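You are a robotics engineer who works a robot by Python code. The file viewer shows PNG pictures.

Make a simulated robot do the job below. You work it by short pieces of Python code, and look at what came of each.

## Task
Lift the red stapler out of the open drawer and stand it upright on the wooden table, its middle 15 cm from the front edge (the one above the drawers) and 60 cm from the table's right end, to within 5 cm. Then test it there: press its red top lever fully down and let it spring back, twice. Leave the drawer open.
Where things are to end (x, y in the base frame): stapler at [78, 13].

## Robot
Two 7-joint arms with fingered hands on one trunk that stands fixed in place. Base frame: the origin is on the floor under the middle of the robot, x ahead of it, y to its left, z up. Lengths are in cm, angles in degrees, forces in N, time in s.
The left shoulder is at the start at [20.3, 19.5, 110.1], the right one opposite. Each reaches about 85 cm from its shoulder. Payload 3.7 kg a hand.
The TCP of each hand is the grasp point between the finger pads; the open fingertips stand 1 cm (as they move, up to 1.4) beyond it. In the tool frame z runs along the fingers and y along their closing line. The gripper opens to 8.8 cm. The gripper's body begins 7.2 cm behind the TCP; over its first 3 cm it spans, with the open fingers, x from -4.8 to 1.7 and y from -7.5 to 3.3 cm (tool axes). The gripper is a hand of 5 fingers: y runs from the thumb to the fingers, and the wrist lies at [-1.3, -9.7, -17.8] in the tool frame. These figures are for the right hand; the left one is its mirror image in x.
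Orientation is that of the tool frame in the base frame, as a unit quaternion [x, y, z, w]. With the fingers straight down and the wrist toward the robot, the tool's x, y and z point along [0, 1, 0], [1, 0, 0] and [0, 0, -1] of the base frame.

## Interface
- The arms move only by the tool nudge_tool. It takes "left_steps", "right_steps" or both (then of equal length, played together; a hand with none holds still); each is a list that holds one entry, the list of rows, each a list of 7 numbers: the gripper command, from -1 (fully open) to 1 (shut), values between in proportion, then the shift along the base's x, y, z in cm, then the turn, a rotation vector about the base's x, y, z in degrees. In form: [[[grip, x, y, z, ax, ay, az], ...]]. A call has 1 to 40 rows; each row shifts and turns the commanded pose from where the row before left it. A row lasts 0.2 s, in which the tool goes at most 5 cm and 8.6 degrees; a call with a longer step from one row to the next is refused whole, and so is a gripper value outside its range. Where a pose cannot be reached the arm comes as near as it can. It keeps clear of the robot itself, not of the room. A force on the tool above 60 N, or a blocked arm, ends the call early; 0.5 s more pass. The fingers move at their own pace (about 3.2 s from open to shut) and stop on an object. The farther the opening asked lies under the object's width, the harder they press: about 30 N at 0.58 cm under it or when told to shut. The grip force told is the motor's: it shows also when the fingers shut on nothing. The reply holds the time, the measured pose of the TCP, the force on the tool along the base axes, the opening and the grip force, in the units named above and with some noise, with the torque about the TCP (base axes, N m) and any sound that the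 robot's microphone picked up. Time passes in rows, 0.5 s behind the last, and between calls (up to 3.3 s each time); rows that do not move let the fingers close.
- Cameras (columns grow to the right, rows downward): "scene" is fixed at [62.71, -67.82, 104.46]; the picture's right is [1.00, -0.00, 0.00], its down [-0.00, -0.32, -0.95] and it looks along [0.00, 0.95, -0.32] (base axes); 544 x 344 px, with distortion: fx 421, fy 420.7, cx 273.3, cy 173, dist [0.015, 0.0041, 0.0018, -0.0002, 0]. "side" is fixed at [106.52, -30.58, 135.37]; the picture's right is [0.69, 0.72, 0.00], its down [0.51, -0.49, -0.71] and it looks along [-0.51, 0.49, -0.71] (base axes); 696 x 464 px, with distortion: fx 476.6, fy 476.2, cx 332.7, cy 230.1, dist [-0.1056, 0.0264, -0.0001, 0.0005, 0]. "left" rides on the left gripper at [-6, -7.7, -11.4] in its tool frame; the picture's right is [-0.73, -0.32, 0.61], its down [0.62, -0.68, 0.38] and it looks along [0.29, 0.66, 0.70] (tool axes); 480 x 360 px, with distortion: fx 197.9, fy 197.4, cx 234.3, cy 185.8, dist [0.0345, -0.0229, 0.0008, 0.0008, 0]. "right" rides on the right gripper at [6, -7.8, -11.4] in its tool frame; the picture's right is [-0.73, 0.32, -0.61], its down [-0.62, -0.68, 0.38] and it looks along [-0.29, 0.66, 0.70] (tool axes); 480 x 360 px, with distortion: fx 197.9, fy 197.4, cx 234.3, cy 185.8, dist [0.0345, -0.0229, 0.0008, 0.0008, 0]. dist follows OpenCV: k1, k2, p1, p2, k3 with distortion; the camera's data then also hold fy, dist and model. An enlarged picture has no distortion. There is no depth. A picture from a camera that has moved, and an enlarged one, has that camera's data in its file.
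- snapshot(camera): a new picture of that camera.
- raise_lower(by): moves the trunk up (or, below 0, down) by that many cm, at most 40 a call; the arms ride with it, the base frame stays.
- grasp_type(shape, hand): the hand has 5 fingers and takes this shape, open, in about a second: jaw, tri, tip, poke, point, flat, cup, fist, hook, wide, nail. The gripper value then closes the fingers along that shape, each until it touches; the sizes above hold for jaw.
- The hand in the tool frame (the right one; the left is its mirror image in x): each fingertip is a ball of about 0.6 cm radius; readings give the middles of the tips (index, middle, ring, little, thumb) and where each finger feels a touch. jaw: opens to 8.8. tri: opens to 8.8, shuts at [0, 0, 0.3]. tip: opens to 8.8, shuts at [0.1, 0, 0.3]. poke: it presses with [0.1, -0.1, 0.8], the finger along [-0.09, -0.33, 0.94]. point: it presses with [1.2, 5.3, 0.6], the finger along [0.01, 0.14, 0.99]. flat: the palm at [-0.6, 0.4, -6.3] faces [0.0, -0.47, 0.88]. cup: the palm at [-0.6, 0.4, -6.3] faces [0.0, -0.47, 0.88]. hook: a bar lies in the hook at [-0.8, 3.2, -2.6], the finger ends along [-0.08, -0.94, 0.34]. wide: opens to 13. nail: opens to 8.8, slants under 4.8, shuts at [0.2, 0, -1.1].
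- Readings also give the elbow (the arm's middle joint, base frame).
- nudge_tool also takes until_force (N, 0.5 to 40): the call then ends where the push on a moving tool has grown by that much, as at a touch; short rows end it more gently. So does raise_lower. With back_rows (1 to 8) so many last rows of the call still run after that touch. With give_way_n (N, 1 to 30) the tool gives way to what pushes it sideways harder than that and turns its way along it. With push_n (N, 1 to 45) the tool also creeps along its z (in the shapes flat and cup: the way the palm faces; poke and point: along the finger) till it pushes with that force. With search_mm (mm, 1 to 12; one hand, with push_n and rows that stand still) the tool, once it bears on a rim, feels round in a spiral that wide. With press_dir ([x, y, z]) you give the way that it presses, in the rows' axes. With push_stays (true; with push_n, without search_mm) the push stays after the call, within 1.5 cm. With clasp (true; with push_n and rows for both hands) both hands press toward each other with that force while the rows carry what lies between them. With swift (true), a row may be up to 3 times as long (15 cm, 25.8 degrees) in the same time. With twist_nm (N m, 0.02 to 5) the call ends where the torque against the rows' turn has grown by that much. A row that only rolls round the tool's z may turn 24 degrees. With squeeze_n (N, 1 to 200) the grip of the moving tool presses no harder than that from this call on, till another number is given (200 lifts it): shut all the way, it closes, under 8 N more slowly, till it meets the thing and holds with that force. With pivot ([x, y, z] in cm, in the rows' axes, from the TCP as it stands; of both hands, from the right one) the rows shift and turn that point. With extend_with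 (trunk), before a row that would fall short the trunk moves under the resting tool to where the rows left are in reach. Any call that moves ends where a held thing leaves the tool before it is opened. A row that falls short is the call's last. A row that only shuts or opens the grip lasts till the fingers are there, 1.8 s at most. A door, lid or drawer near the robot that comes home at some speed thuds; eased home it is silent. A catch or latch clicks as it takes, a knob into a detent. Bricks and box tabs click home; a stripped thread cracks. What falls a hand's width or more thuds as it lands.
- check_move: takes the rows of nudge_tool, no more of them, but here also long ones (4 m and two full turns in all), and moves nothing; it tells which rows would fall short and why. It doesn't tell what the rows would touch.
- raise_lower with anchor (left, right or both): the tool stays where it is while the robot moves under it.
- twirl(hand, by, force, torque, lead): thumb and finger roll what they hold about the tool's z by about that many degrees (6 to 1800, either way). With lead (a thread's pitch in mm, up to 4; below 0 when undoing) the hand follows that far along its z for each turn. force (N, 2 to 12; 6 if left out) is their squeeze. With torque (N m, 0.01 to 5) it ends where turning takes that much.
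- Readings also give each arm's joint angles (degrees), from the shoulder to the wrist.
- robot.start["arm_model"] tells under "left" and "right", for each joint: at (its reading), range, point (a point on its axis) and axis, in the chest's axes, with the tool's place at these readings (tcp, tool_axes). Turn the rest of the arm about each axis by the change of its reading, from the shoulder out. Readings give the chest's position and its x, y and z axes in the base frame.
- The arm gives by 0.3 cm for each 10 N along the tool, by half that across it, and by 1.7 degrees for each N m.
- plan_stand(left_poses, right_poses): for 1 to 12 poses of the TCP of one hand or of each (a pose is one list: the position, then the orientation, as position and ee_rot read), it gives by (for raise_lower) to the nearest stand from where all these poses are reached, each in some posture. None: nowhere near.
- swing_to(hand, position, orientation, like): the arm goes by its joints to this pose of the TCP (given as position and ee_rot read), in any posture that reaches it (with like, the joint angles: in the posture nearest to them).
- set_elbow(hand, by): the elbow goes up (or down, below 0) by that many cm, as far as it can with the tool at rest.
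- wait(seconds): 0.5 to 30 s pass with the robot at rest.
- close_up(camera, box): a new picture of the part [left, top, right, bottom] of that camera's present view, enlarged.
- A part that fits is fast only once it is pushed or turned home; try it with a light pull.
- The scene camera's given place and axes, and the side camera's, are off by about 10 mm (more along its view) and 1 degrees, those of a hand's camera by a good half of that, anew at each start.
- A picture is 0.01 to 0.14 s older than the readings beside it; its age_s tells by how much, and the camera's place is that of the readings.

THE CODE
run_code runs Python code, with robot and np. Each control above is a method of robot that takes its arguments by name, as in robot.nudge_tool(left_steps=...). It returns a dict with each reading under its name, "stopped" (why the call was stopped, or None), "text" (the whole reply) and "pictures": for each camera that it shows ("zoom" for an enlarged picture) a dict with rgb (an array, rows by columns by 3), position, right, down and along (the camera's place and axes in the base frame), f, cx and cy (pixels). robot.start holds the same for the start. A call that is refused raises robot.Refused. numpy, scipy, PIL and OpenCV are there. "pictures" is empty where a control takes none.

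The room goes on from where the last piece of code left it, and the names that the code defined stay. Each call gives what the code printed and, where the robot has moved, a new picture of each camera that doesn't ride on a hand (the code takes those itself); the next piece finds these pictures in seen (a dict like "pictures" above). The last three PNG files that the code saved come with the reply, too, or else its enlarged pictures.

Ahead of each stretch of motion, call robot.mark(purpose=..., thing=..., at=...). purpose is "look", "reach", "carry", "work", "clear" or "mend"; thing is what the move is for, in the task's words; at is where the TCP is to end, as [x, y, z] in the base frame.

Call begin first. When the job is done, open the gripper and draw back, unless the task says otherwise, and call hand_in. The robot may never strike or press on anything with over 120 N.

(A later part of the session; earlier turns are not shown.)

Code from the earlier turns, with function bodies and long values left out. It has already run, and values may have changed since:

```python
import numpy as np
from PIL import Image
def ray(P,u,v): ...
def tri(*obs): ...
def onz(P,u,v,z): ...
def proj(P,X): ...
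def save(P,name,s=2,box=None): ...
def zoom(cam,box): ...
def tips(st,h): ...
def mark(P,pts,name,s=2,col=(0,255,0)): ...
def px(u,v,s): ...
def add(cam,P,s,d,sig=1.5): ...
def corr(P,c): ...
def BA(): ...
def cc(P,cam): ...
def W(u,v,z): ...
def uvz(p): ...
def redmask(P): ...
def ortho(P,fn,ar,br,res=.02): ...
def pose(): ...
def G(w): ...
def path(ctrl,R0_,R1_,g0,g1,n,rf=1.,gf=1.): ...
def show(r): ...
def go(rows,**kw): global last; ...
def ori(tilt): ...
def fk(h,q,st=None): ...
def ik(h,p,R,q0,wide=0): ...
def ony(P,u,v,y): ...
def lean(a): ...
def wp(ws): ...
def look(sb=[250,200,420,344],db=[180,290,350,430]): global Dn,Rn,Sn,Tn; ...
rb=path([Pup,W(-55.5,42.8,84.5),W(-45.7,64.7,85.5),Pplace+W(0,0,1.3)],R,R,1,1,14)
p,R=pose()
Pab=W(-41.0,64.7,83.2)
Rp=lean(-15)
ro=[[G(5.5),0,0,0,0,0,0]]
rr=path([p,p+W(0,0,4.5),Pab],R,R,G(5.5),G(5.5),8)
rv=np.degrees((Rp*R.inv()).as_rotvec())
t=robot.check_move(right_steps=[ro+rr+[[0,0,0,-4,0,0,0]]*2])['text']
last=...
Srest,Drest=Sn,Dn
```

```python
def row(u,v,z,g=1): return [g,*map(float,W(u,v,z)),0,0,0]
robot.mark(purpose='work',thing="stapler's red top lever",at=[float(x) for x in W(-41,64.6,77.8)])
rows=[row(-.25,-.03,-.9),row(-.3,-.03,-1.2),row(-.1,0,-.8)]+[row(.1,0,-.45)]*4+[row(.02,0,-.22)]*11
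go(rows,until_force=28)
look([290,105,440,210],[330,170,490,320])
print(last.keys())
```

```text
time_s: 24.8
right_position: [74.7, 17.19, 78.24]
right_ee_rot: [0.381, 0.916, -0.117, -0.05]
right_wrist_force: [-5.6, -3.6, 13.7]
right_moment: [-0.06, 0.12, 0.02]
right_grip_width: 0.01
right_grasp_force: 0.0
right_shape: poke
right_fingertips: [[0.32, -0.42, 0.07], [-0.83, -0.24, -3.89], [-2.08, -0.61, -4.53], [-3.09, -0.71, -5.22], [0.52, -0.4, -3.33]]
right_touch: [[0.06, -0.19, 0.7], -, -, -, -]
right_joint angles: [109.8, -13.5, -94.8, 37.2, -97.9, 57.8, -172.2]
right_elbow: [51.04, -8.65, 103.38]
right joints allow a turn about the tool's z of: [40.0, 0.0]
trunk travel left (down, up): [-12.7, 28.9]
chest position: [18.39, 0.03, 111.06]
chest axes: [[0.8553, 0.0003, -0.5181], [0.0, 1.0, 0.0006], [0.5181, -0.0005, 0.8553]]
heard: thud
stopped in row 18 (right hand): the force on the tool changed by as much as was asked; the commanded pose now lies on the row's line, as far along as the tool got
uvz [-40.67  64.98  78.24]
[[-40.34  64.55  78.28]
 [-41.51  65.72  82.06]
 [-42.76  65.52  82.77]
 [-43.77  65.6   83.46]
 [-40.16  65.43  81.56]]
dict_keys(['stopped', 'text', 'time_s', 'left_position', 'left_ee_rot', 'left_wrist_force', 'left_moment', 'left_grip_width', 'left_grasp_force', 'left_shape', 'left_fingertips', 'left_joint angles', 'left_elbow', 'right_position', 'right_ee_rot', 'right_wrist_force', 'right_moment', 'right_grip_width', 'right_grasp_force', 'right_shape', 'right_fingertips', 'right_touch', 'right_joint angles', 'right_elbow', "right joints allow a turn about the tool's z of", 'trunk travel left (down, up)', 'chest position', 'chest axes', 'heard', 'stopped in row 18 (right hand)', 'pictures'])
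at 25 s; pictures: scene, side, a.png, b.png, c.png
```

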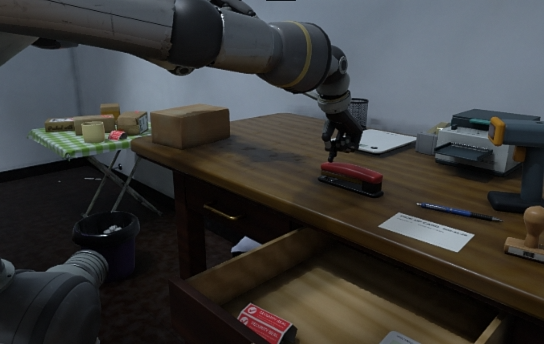

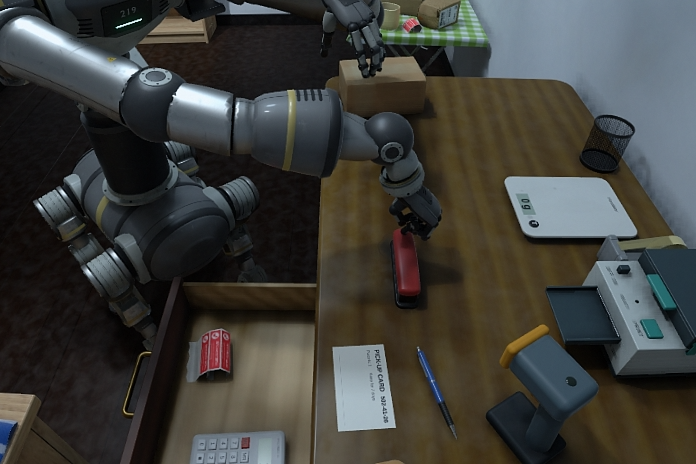

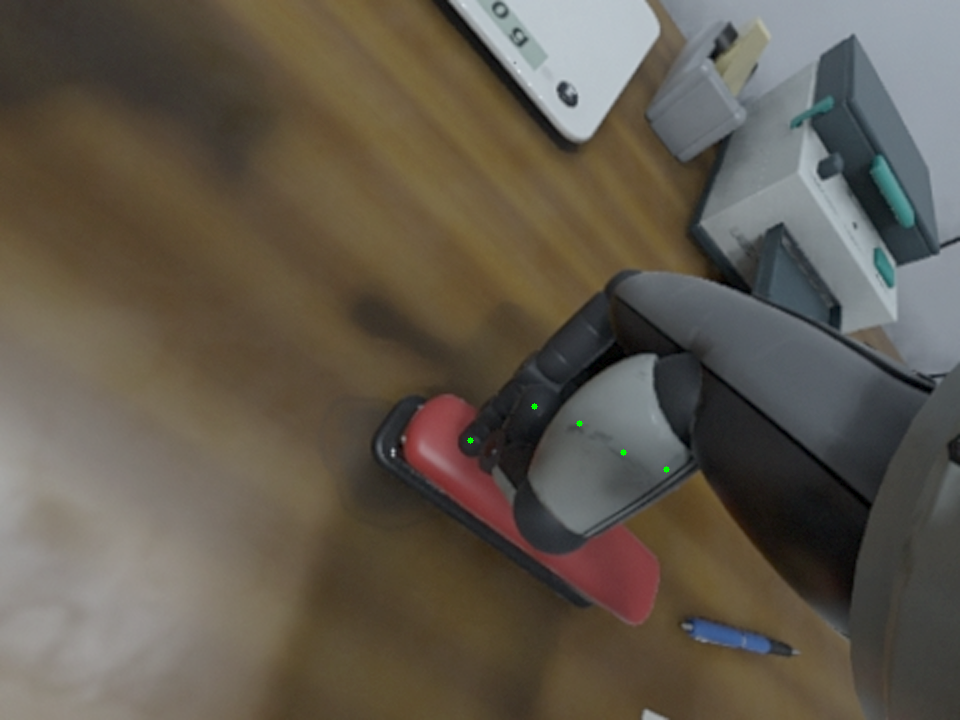

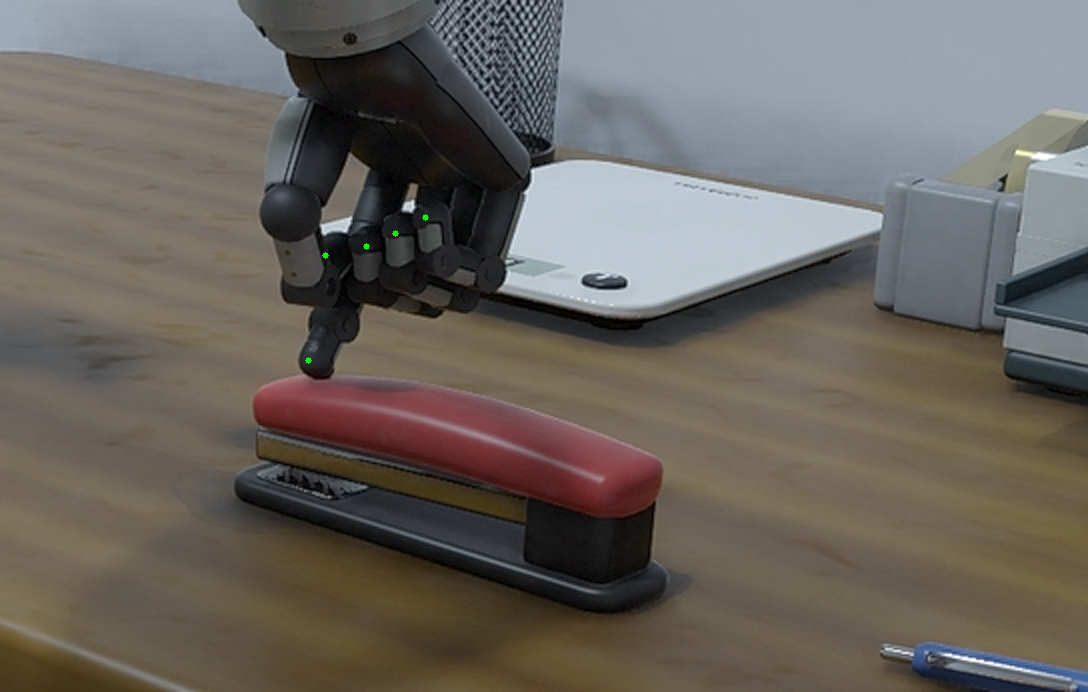

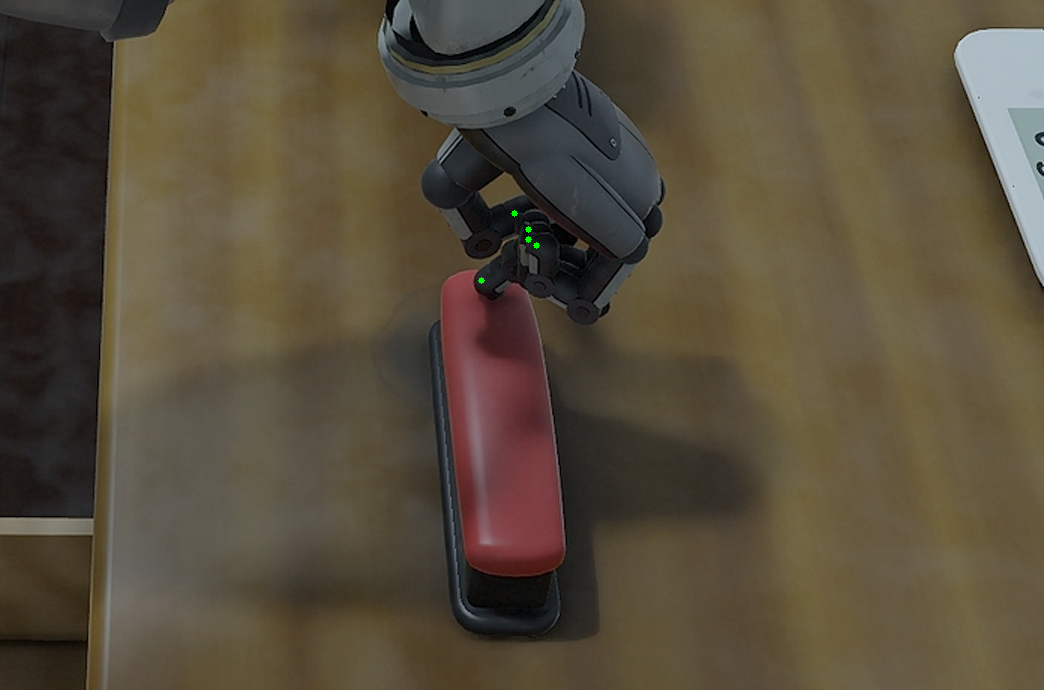

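```python
Sp1=Sn
Sz=cc(zoom('scene',[305,145,395,202]),'scene')
Lz=cc(robot.snapshot(camera='left')['pictures']['left'],'left');q=proj(Lz,W(-43,64.5,76))[0];print(q)
Lz=cc(zoom('left',[int(q[0]-40),int(q[1]-35),int(q[0]+40),int(q[1]+25)]),'left')
Image.fromarray(np.vstack([ortho(P,lambda a,b:W(a,63.7,b),(-36,-55),(81,72)) for P in (Srest,Sz)])).save('a.png')
mark(Sz,Tn,'b.png');mark(Lz,Tn,'c.png')
```

```text
[297.35 158.39]
at 25 s; pictures: a.png, b.png, c.png
```

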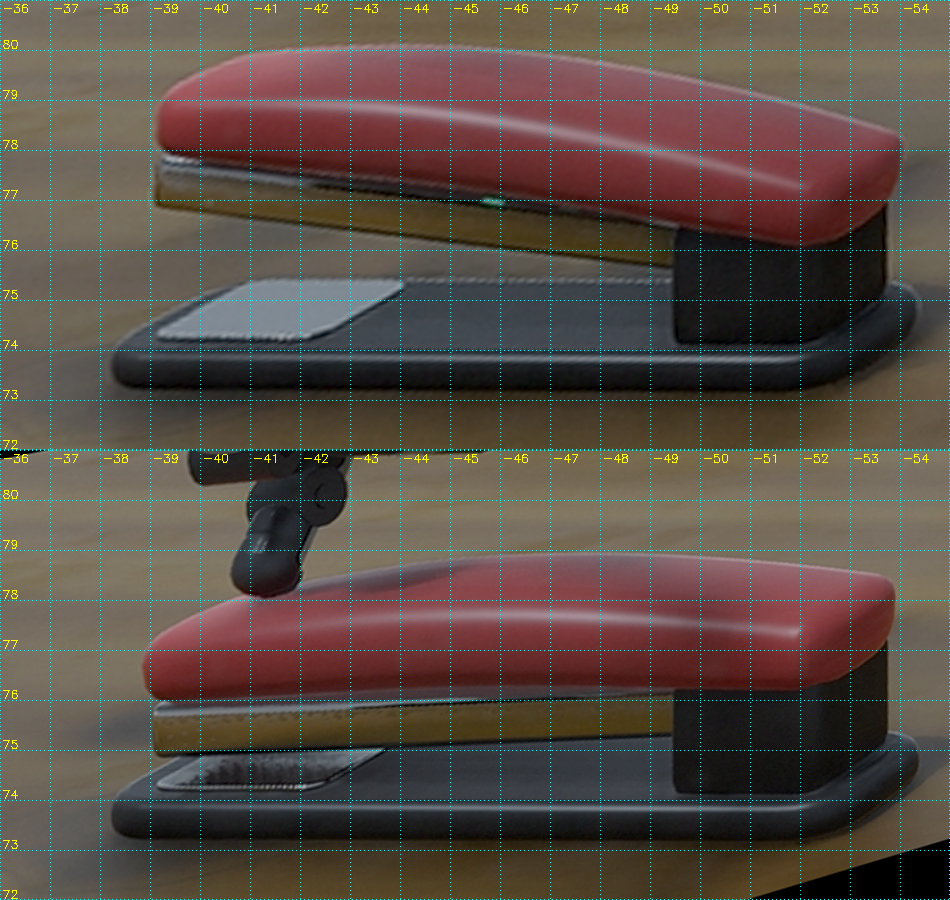

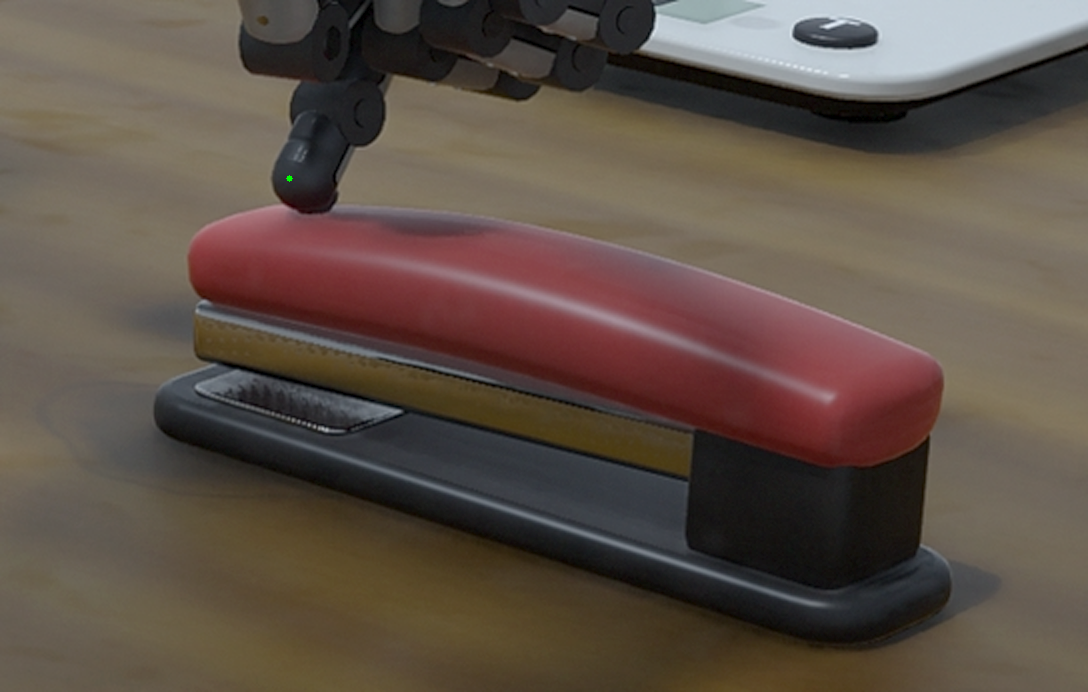

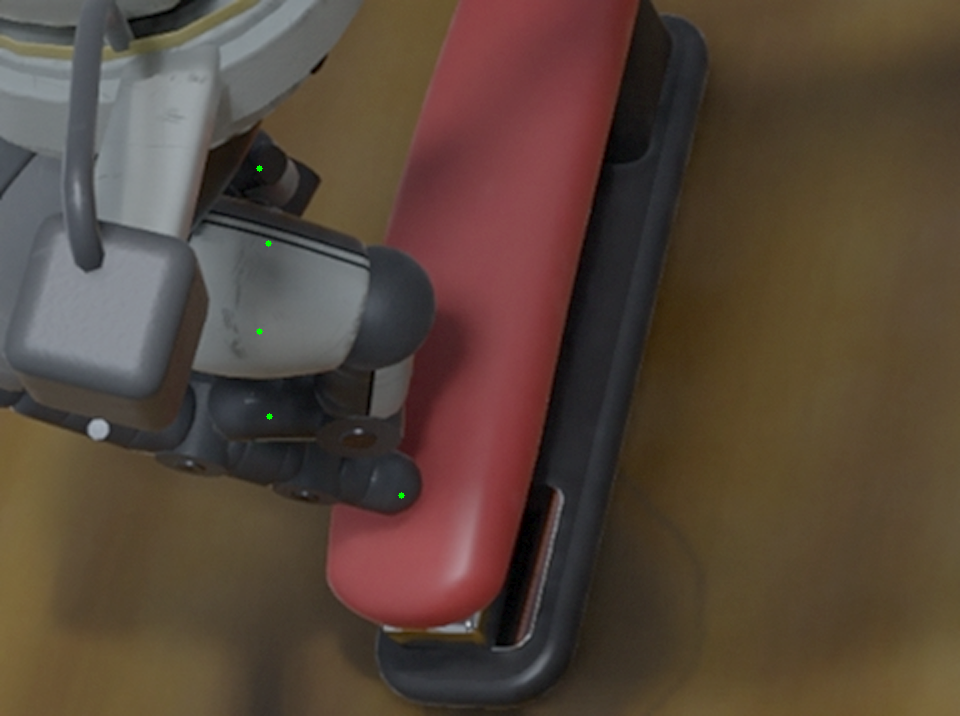

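```python
go([row(0,-.12,-.25),row(0,-.07,-.3),row(0,-.04,-.25),row(0,-.02,-.2),row(0,0,0),row(0,0,0)])
def lookp():
    global Sz,Lz,Tn
    Tn=tips(last,'right');print(uvz(Tn[0]),'force uvz',uvz(last['right_wrist_force']))
    Sz=cc(zoom('scene',[305,145,395,202]),'scene');Lz=cc(zoom('left',[257,123,337,183]),'left')
    Image.fromarray(np.vstack([ortho(P,lambda a,b:W(a,63.7,b),(-36,-55),(81,72)) for P in (Srest,Sz)])).save('a.png')
    mark(Sz,Tn,'b.png');mark(Lz,Tn,'c.png')
lookp()
```

```text
time_s: 26.1
right_position: [74.8, 17.34, 78.32]
right_ee_rot: [0.381, 0.917, -0.112, -0.046]
right_wrist_force: [2.7, 3.1, 31.0]
right_mean force: [2.39, 2.32, 32.41]
right_moment: [-0.08, 0.07, 0.01]
right_grip_width: 0.01
right_grasp_force: 0.1
right_shape: poke
right_fingertips: [[0.25, -0.24, 0.12], [-0.83, -0.24, -3.89], [-2.08, -0.61, -4.53], [-3.09, -0.71, -5.22], [0.52, -0.4, -3.33]]
right_touch: [[-0.1, -0.13, 0.69], -, -, -, -]
right_joint angles: [109.6, -13.6, -94.8, 36.9, -98.2, 56.9, -172.2]
right_elbow: [51.12, -8.34, 103.54]
right joints allow a turn about the tool's z of: [40.0, 0.0]
trunk travel left (down, up): [-12.7, 28.9]
chest position: [18.23, -0.12, 111.15]
chest axes: [[0.8566, 0.0003, -0.5161], [0.0, 1.0, 0.0005], [0.5161, -0.0004, 0.8566]]
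uvz [-40.63  65.15  78.32]
[-40.38  64.89  78.26] force uvz [ 0.28  4.1  31.  ]
at 26 s; pictures: scene, side, a.png, b.png, c.png
```

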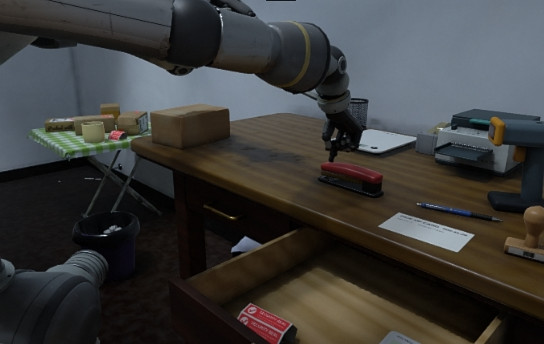

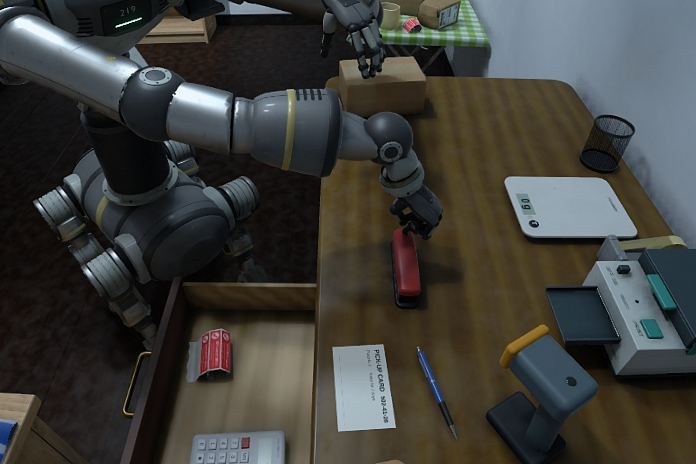

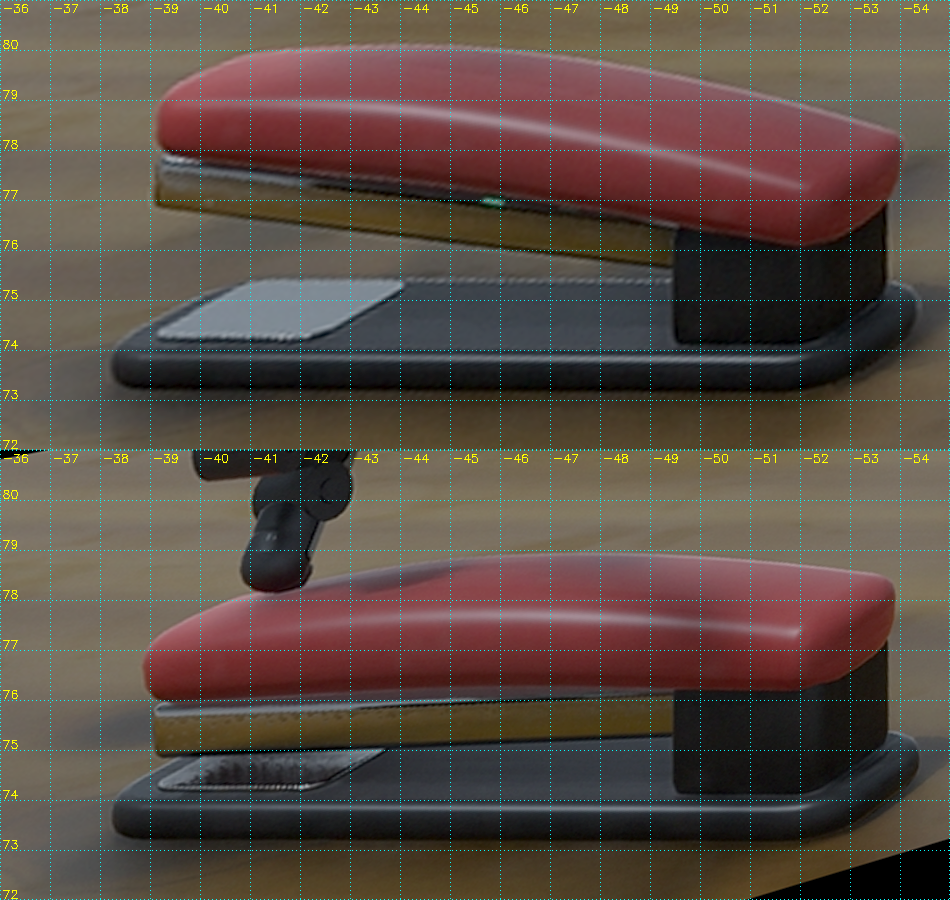

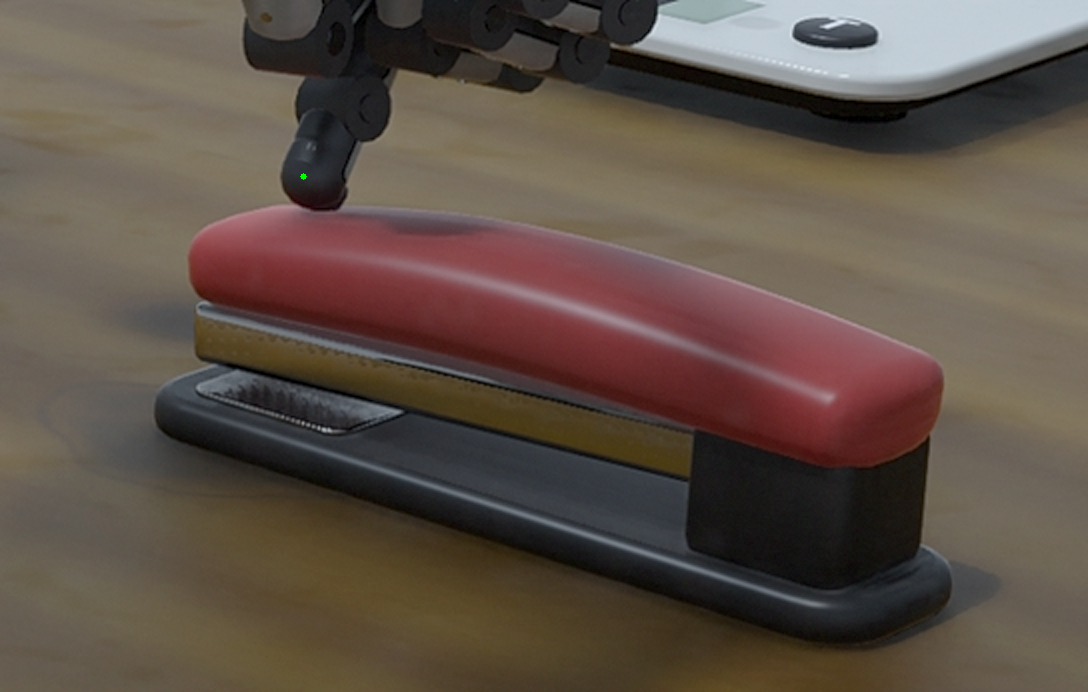

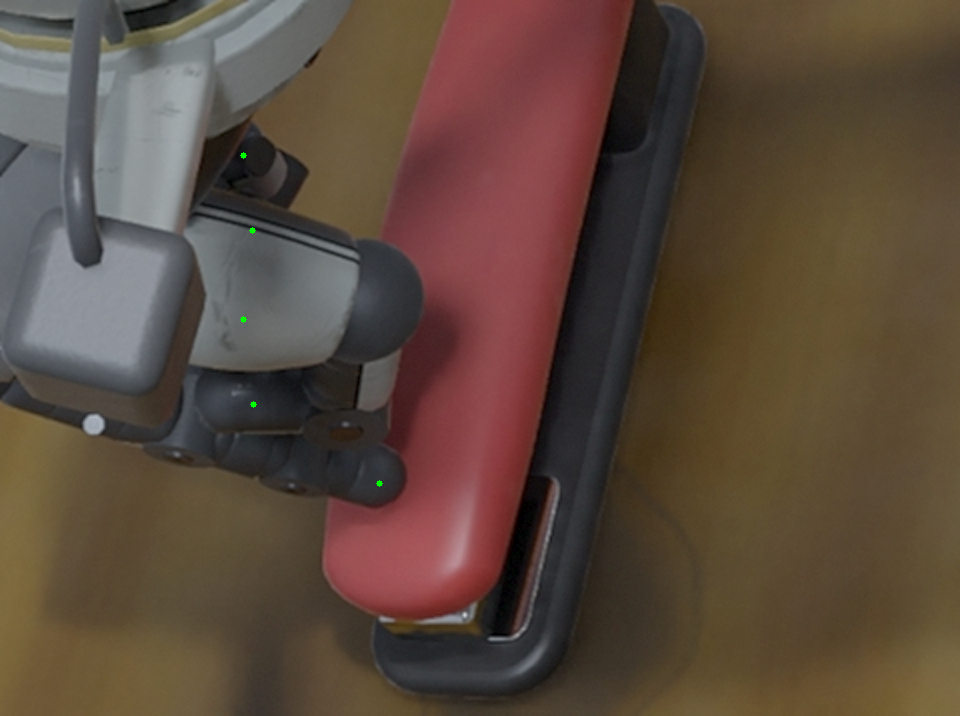

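```python
Sp1=Sz
go([row(0,.05,.6),row(0,.05,1.0),row(-.25,0,1.1),row(-.25,0,1.1),row(-.1,0,.8),row(0,0,.4)])
lookp()
```

```text
time_s: 28.4
right_position: [75.27, 16.69, 81.47]
right_ee_rot: [0.382, 0.915, -0.117, -0.049]
right_wrist_force: [1.1, 0.0, 1.0]
right_moment: [-0.02, -0.03, 0.01]
right_grip_width: 0.01
right_grasp_force: 0.0
right_shape: poke
right_fingertips: [[0.16, 0.15, 0.36], [-0.83, -0.24, -3.89], [-2.08, -0.61, -4.53], [-3.09, -0.71, -5.22], [0.52, -0.4, -3.33]]
right_joint angles: [113.2, -11.1, -93.8, 41.5, -97.2, 60.5, -170.4]
right_elbow: [51.89, -10.4, 105.38]
right joints allow a turn about the tool's z of: [50.0, 0.0]
trunk travel left (down, up): [-12.7, 28.9]
chest position: [18.49, 0.05, 111.11]
chest axes: [[0.8546, 0.0, -0.5193], [0.0, 1.0, 0.0], [0.5193, 0.0, 0.8546]]
uvz [-41.42  65.03  81.47]
[-41.26  65.08  81.08] force uvz [-0.78  0.78  1.  ]
at 28 s; pictures: scene, side, a.png, b.png, c.png
```

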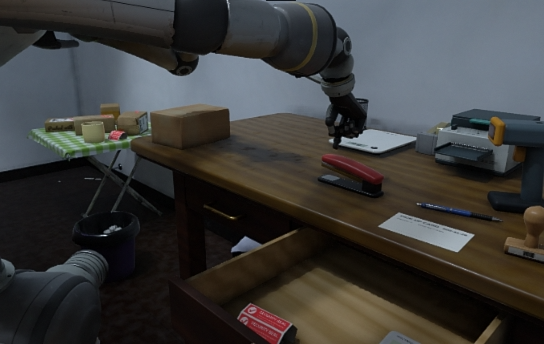

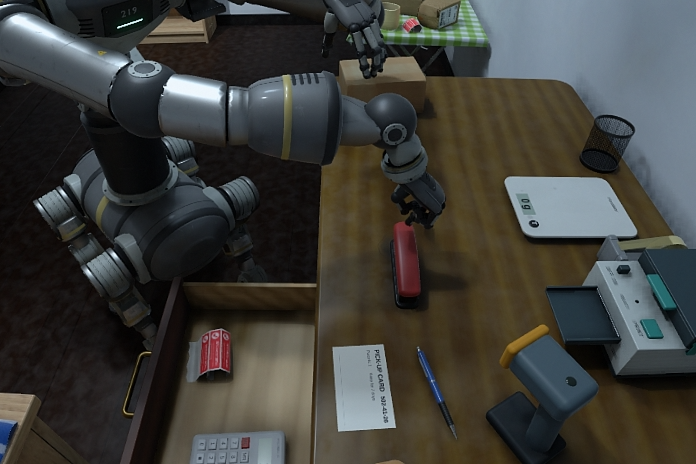

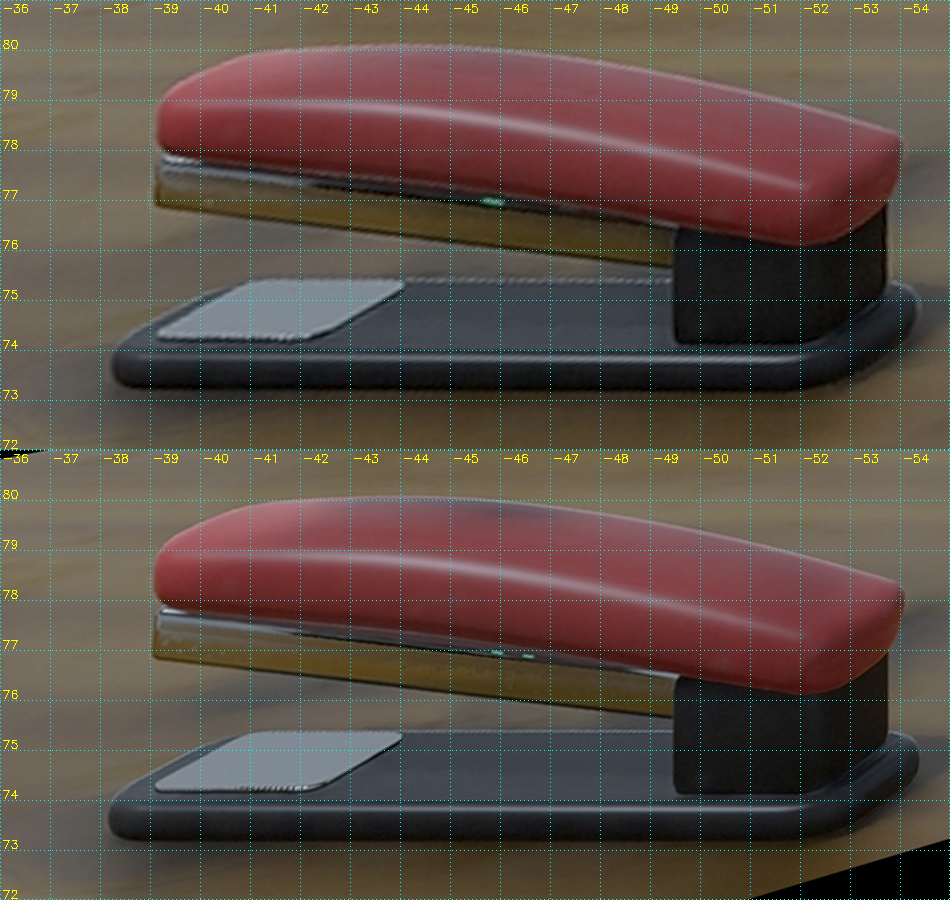

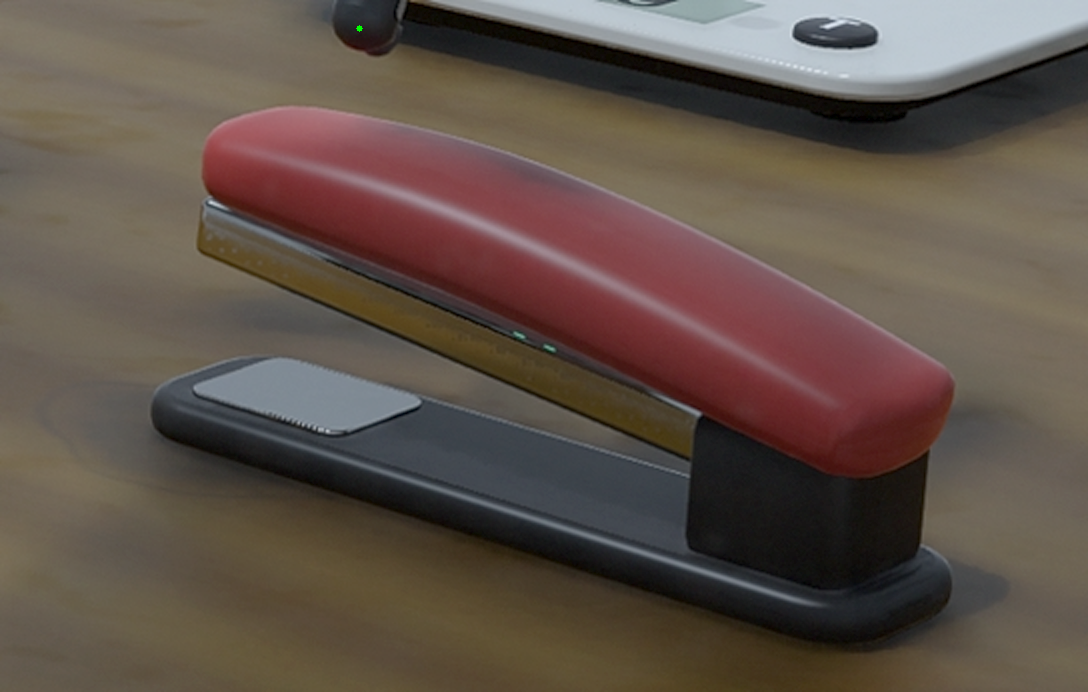

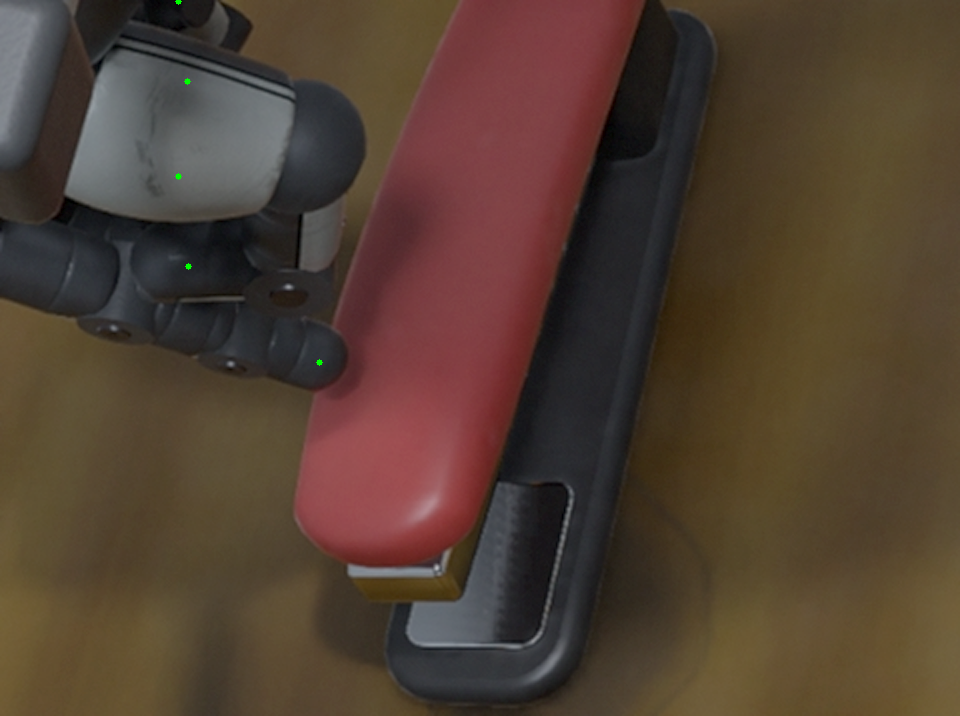

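```python
go([row(0,-.2,-.5),row(0,-.12,-.7)]+[row(.1,.02,-.55)]*3+[row(.05,.02,-.4),row(0,.02,-.35),row(0,.02,-.35),row(0,.02,-.35),row(0,.02,-.3)])
lookp()
```

```text
time_s: 30.9
right_position: [74.89, 17.06, 77.92]
right_ee_rot: [0.382, 0.916, -0.115, -0.049]
right_wrist_force: [1.7, 2.2, 20.4]
right_moment: [-0.12, 0.15, 0.01]
right_grip_width: 0.01
right_grasp_force: 0.0
right_shape: poke
right_fingertips: [[0.35, -0.9, -0.13], [-0.83, -0.24, -3.89], [-2.08, -0.61, -4.53], [-3.09, -0.71, -5.22], [0.52, -0.38, -3.44]]
right_touch: [[0.31, -0.83, 0.49], -, -, -, -]
right_joint angles: [109.8, -13.7, -97.2, 36.1, -95.4, 56.2, -172.9]
right_elbow: [51.22, -8.88, 103.92]
right joints allow a turn about the tool's z of: [40.0, 0.0]
trunk travel left (down, up): [-12.7, 28.9]
chest position: [18.18, -0.01, 111.31]
chest axes: [[0.858, 0.0001, -0.5136], [0.0, 1.0, 0.0002], [0.5136, -0.0002, 0.858]]
heard: thud
uvz [-40.89  65.02  77.92]
[-40.54  64.18  78.27] force uvz [ 0.35  2.76 20.4 ]
at 31 s; pictures: scene, side, a.png, b.png, c.png
```

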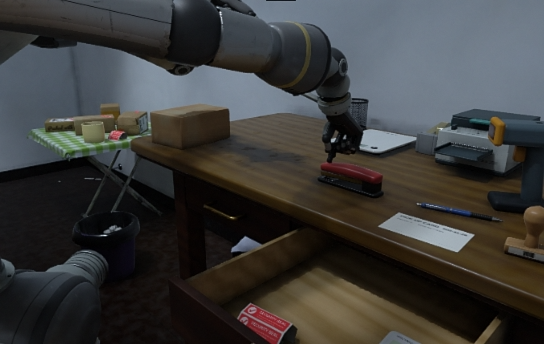

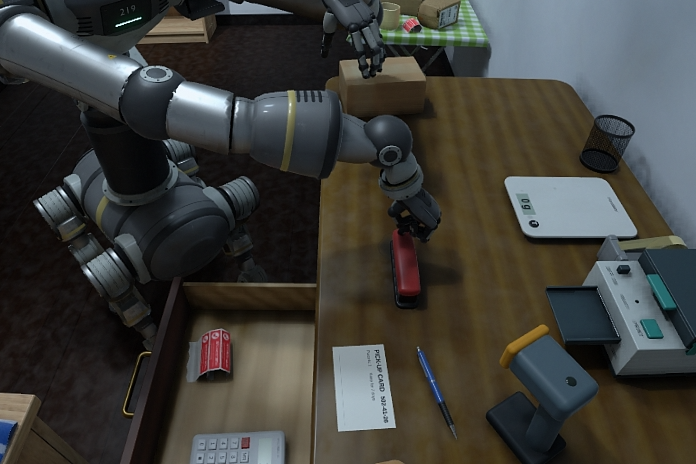

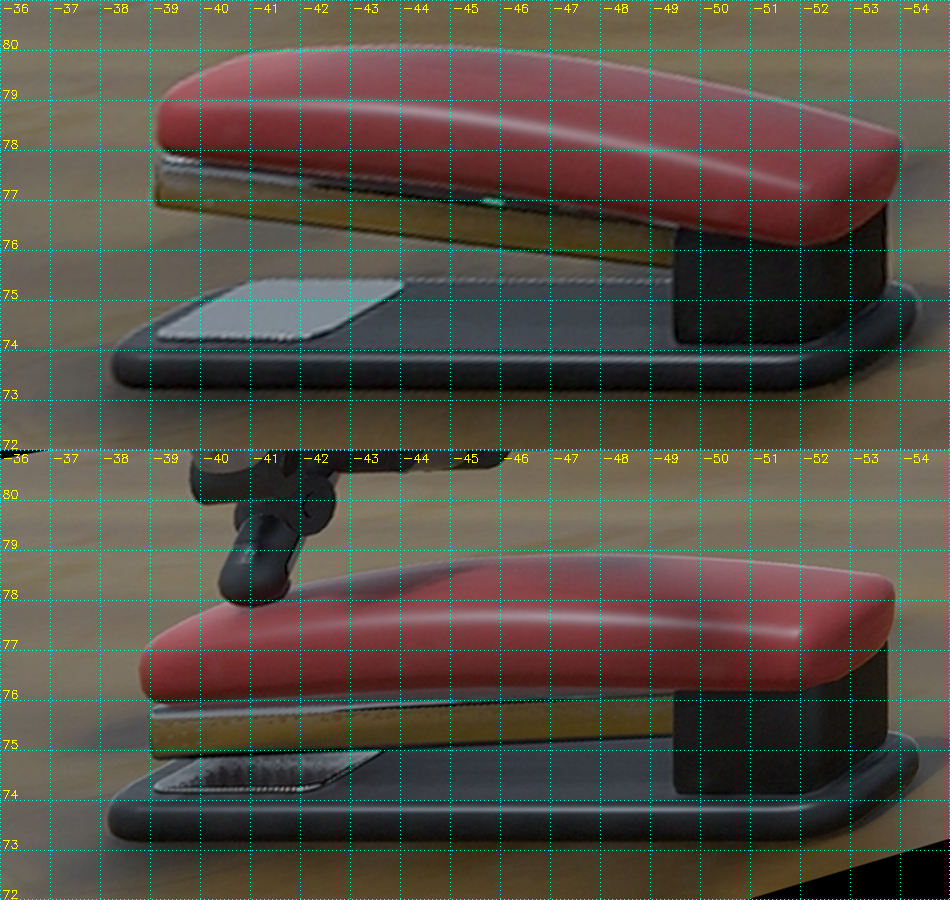

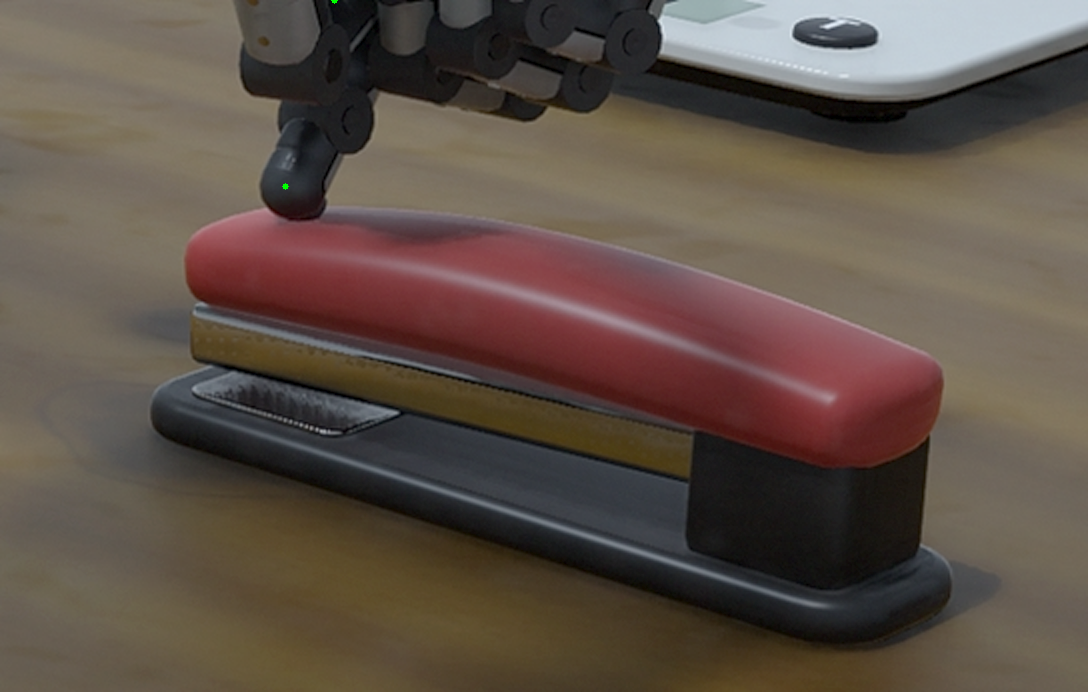

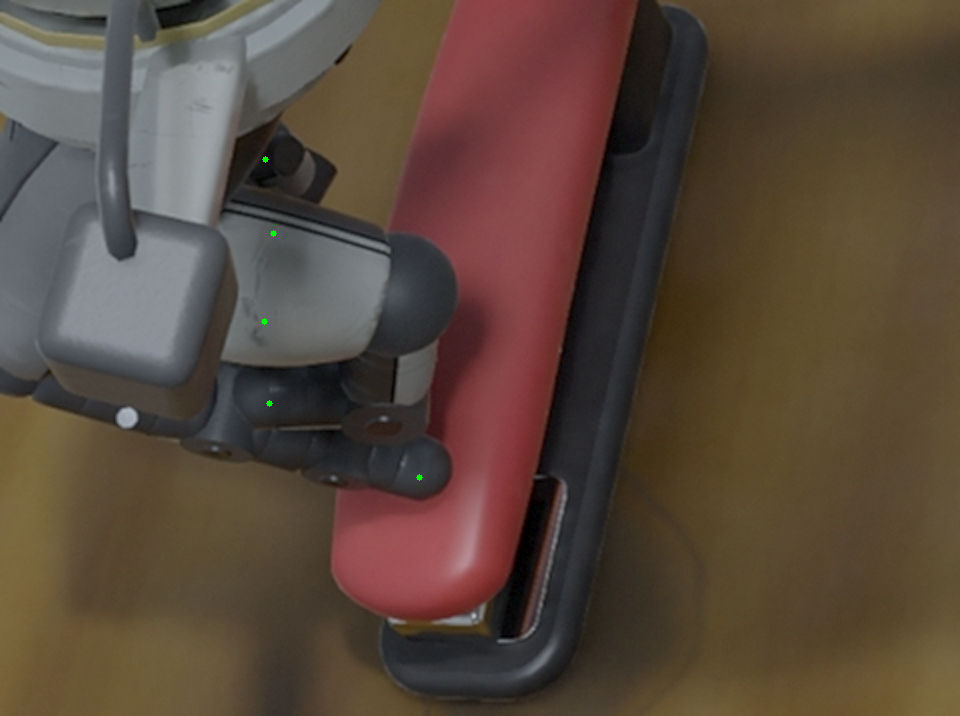

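```python
up=[row(0,0,.6),row(0,0,.9),row(-.2,0,1.0),row(-.25,0,1.1),row(-.1,0,1.2),row(-.1,-.1,1.4)]
p0=W(-41.5,64.8,83.1);Pend=W(-48,51,94)
back=path([p0,p0+W(-.5,-1,7),Pend],Rp,lean(0),1,-1,12,1,.7)
back[1][1:]=[a+b for a,b in zip(back[0][1:],back[1][1:])];back=back[1:]
t=robot.check_move(right_steps=[up+back])['text'];print(t)
if 'every row' in t:
    robot.mark(purpose='clear',thing='red stapler',at=[float(x) for x in Pend])
    go(up+back)
    if last['right_grip_width']<4:
        last=robot.grasp_type(shape='jaw',hand='right');show(last)
    Sz=cc(zoom('scene',[305,145,395,202]),'scene');Dn=cc(zoom('side',[330,170,490,320]),'side')
    Image.fromarray(np.vstack([ortho(P,lambda a,b:W(a,63.7,b),(-36,-55),(81,72)) for P in (Srest,Sz)]+[ortho(Dn,lambda a,b:W(a,b,78),(-36,-55),(68.5,61))])).save('a.png')
    print(W(-45.9,64.55,0))
```

```text
every row is in reach
right fingertips at the last pose, as now bent (base frame): [[69.2, 1.5, 94.2], [70.5, 1.1, 98.0], [71.2, -0.1, 98.7], [71.8, -0.9, 99.3], [69.5, 1.9, 97.6]]
time_s: 35.4
right_position: [70.24, 1.87, 94.19]
right_ee_rot: [0.387, 0.922, 0.003, -0.003]
right_wrist_force: [-0.6, -0.7, -0.9]
right_moment: [0.02, 0.04, -0.03]
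right_grip_width: 0.01
right_grasp_force: 0.0
right_shape: poke
right_fingertips: [[0.2, 0.09, 0.19], [-0.83, -0.24, -3.89], [-2.08, -0.61, -4.53], [-3.09, -0.71, -5.22], [0.46, -0.38, -3.43]]
right_joint angles: [126.5, 30.1, -93.6, 99.3, -103.1, 54.8, -149.6]
right_elbow: [50.33, -33.48, 112.64]
right joints allow a turn about the tool's z of: [190.0, -10.0]
trunk travel left (down, up): [-12.7, 28.9]
chest position: [18.56, -0.07, 111.02]
chest axes: [[0.8543, -0.0001, -0.5197], [0.0, 1.0, -0.0001], [0.5197, 0.0, 0.8543]]
uvz [-48.34  50.99  94.19]
time_s: 36.3
right_position: [70.24, 1.87, 94.18]
right_ee_rot: [0.387, 0.922, 0.003, -0.003]
right_wrist_force: [-0.5, 0.2, -0.3]
right_moment: [0.01, -0.02, 0.01]
right_grip_width: 8.02
right_grasp_force: 0.1
right_shape: jaw
right_fingertips: [[0.44, 4.82, 0.3], [-0.87, 4.32, 0.41], [-2.28, 4.41, 0.13], [-3.72, 4.01, -1.2], [0.06, -4.77, 0.14]]
right_joint angles: [126.5, 30.1, -93.6, 99.3, -103.1, 54.8, -149.6]
right_elbow: [50.33, -33.48, 112.64]
trunk travel left (down, up): [-12.7, 28.9]
chest position: [18.56, -0.07, 111.02]
chest axes: [[0.8543, 0.0, -0.5198], [0.0, 1.0, 0.0], [0.5198, 0.0, 0.8543]]
uvz [-48.34  50.99  94.18]
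[78.1  13.19  0.  ]
at 36 s; pictures: scene, side, a.png
```

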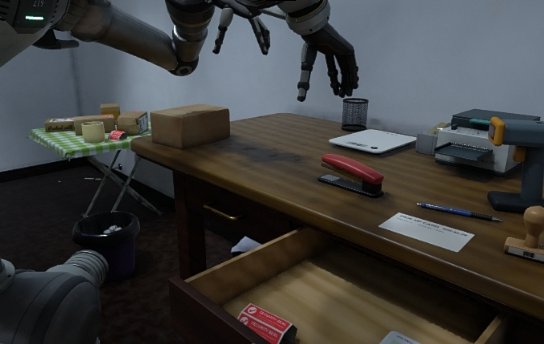

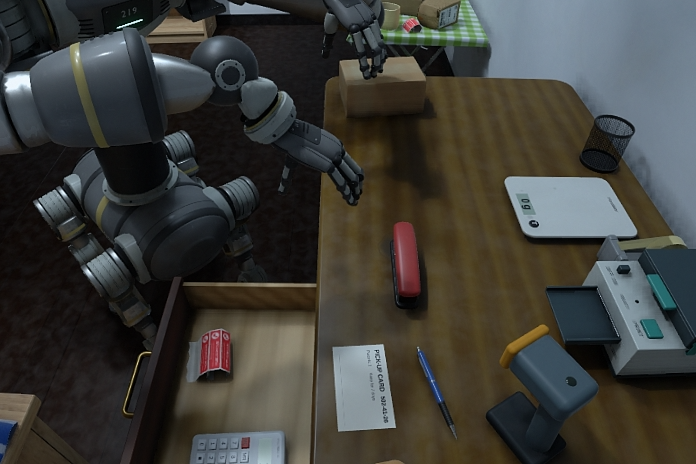

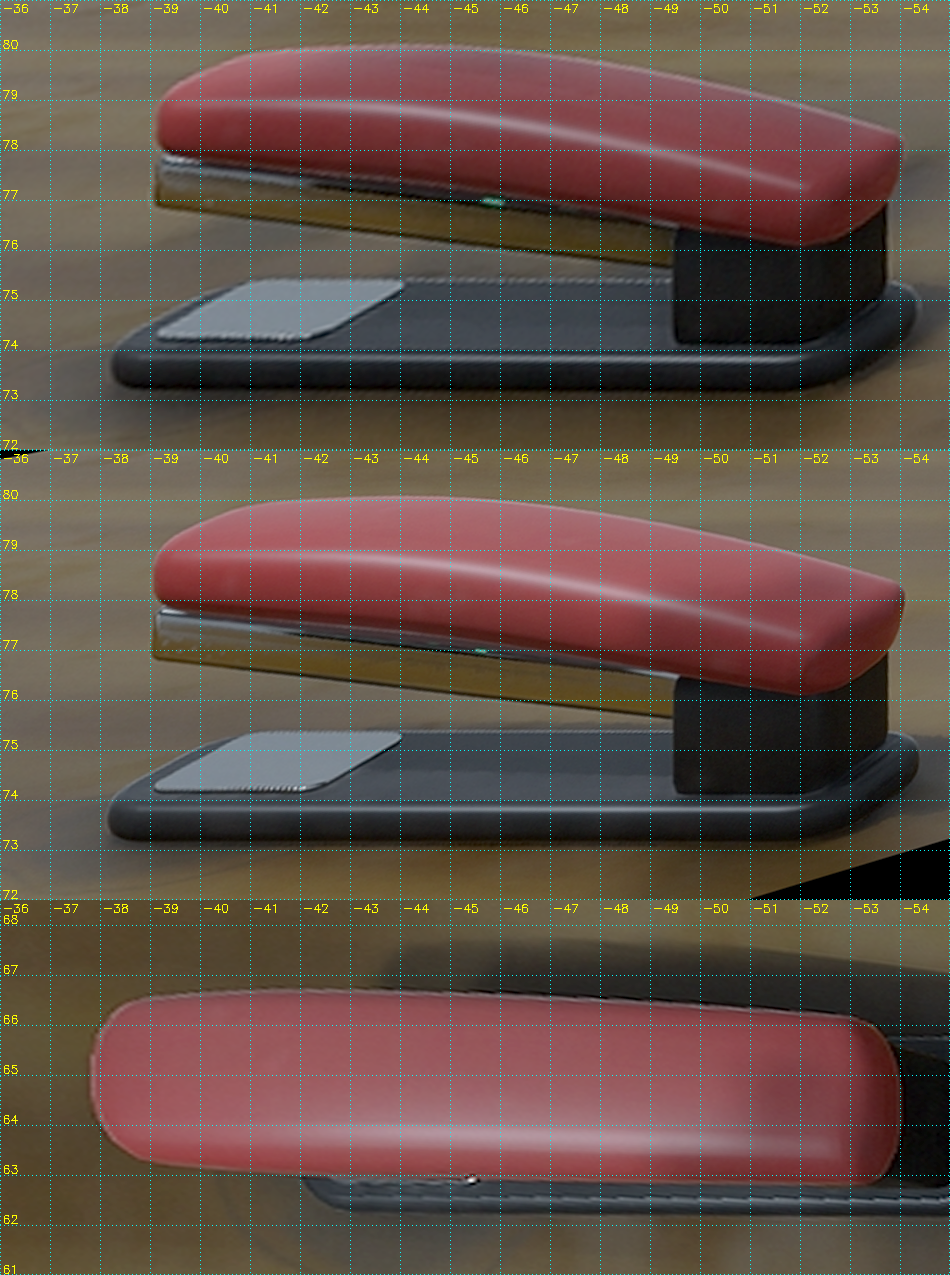

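Request:
hand_in()

```text
Handed in.
```

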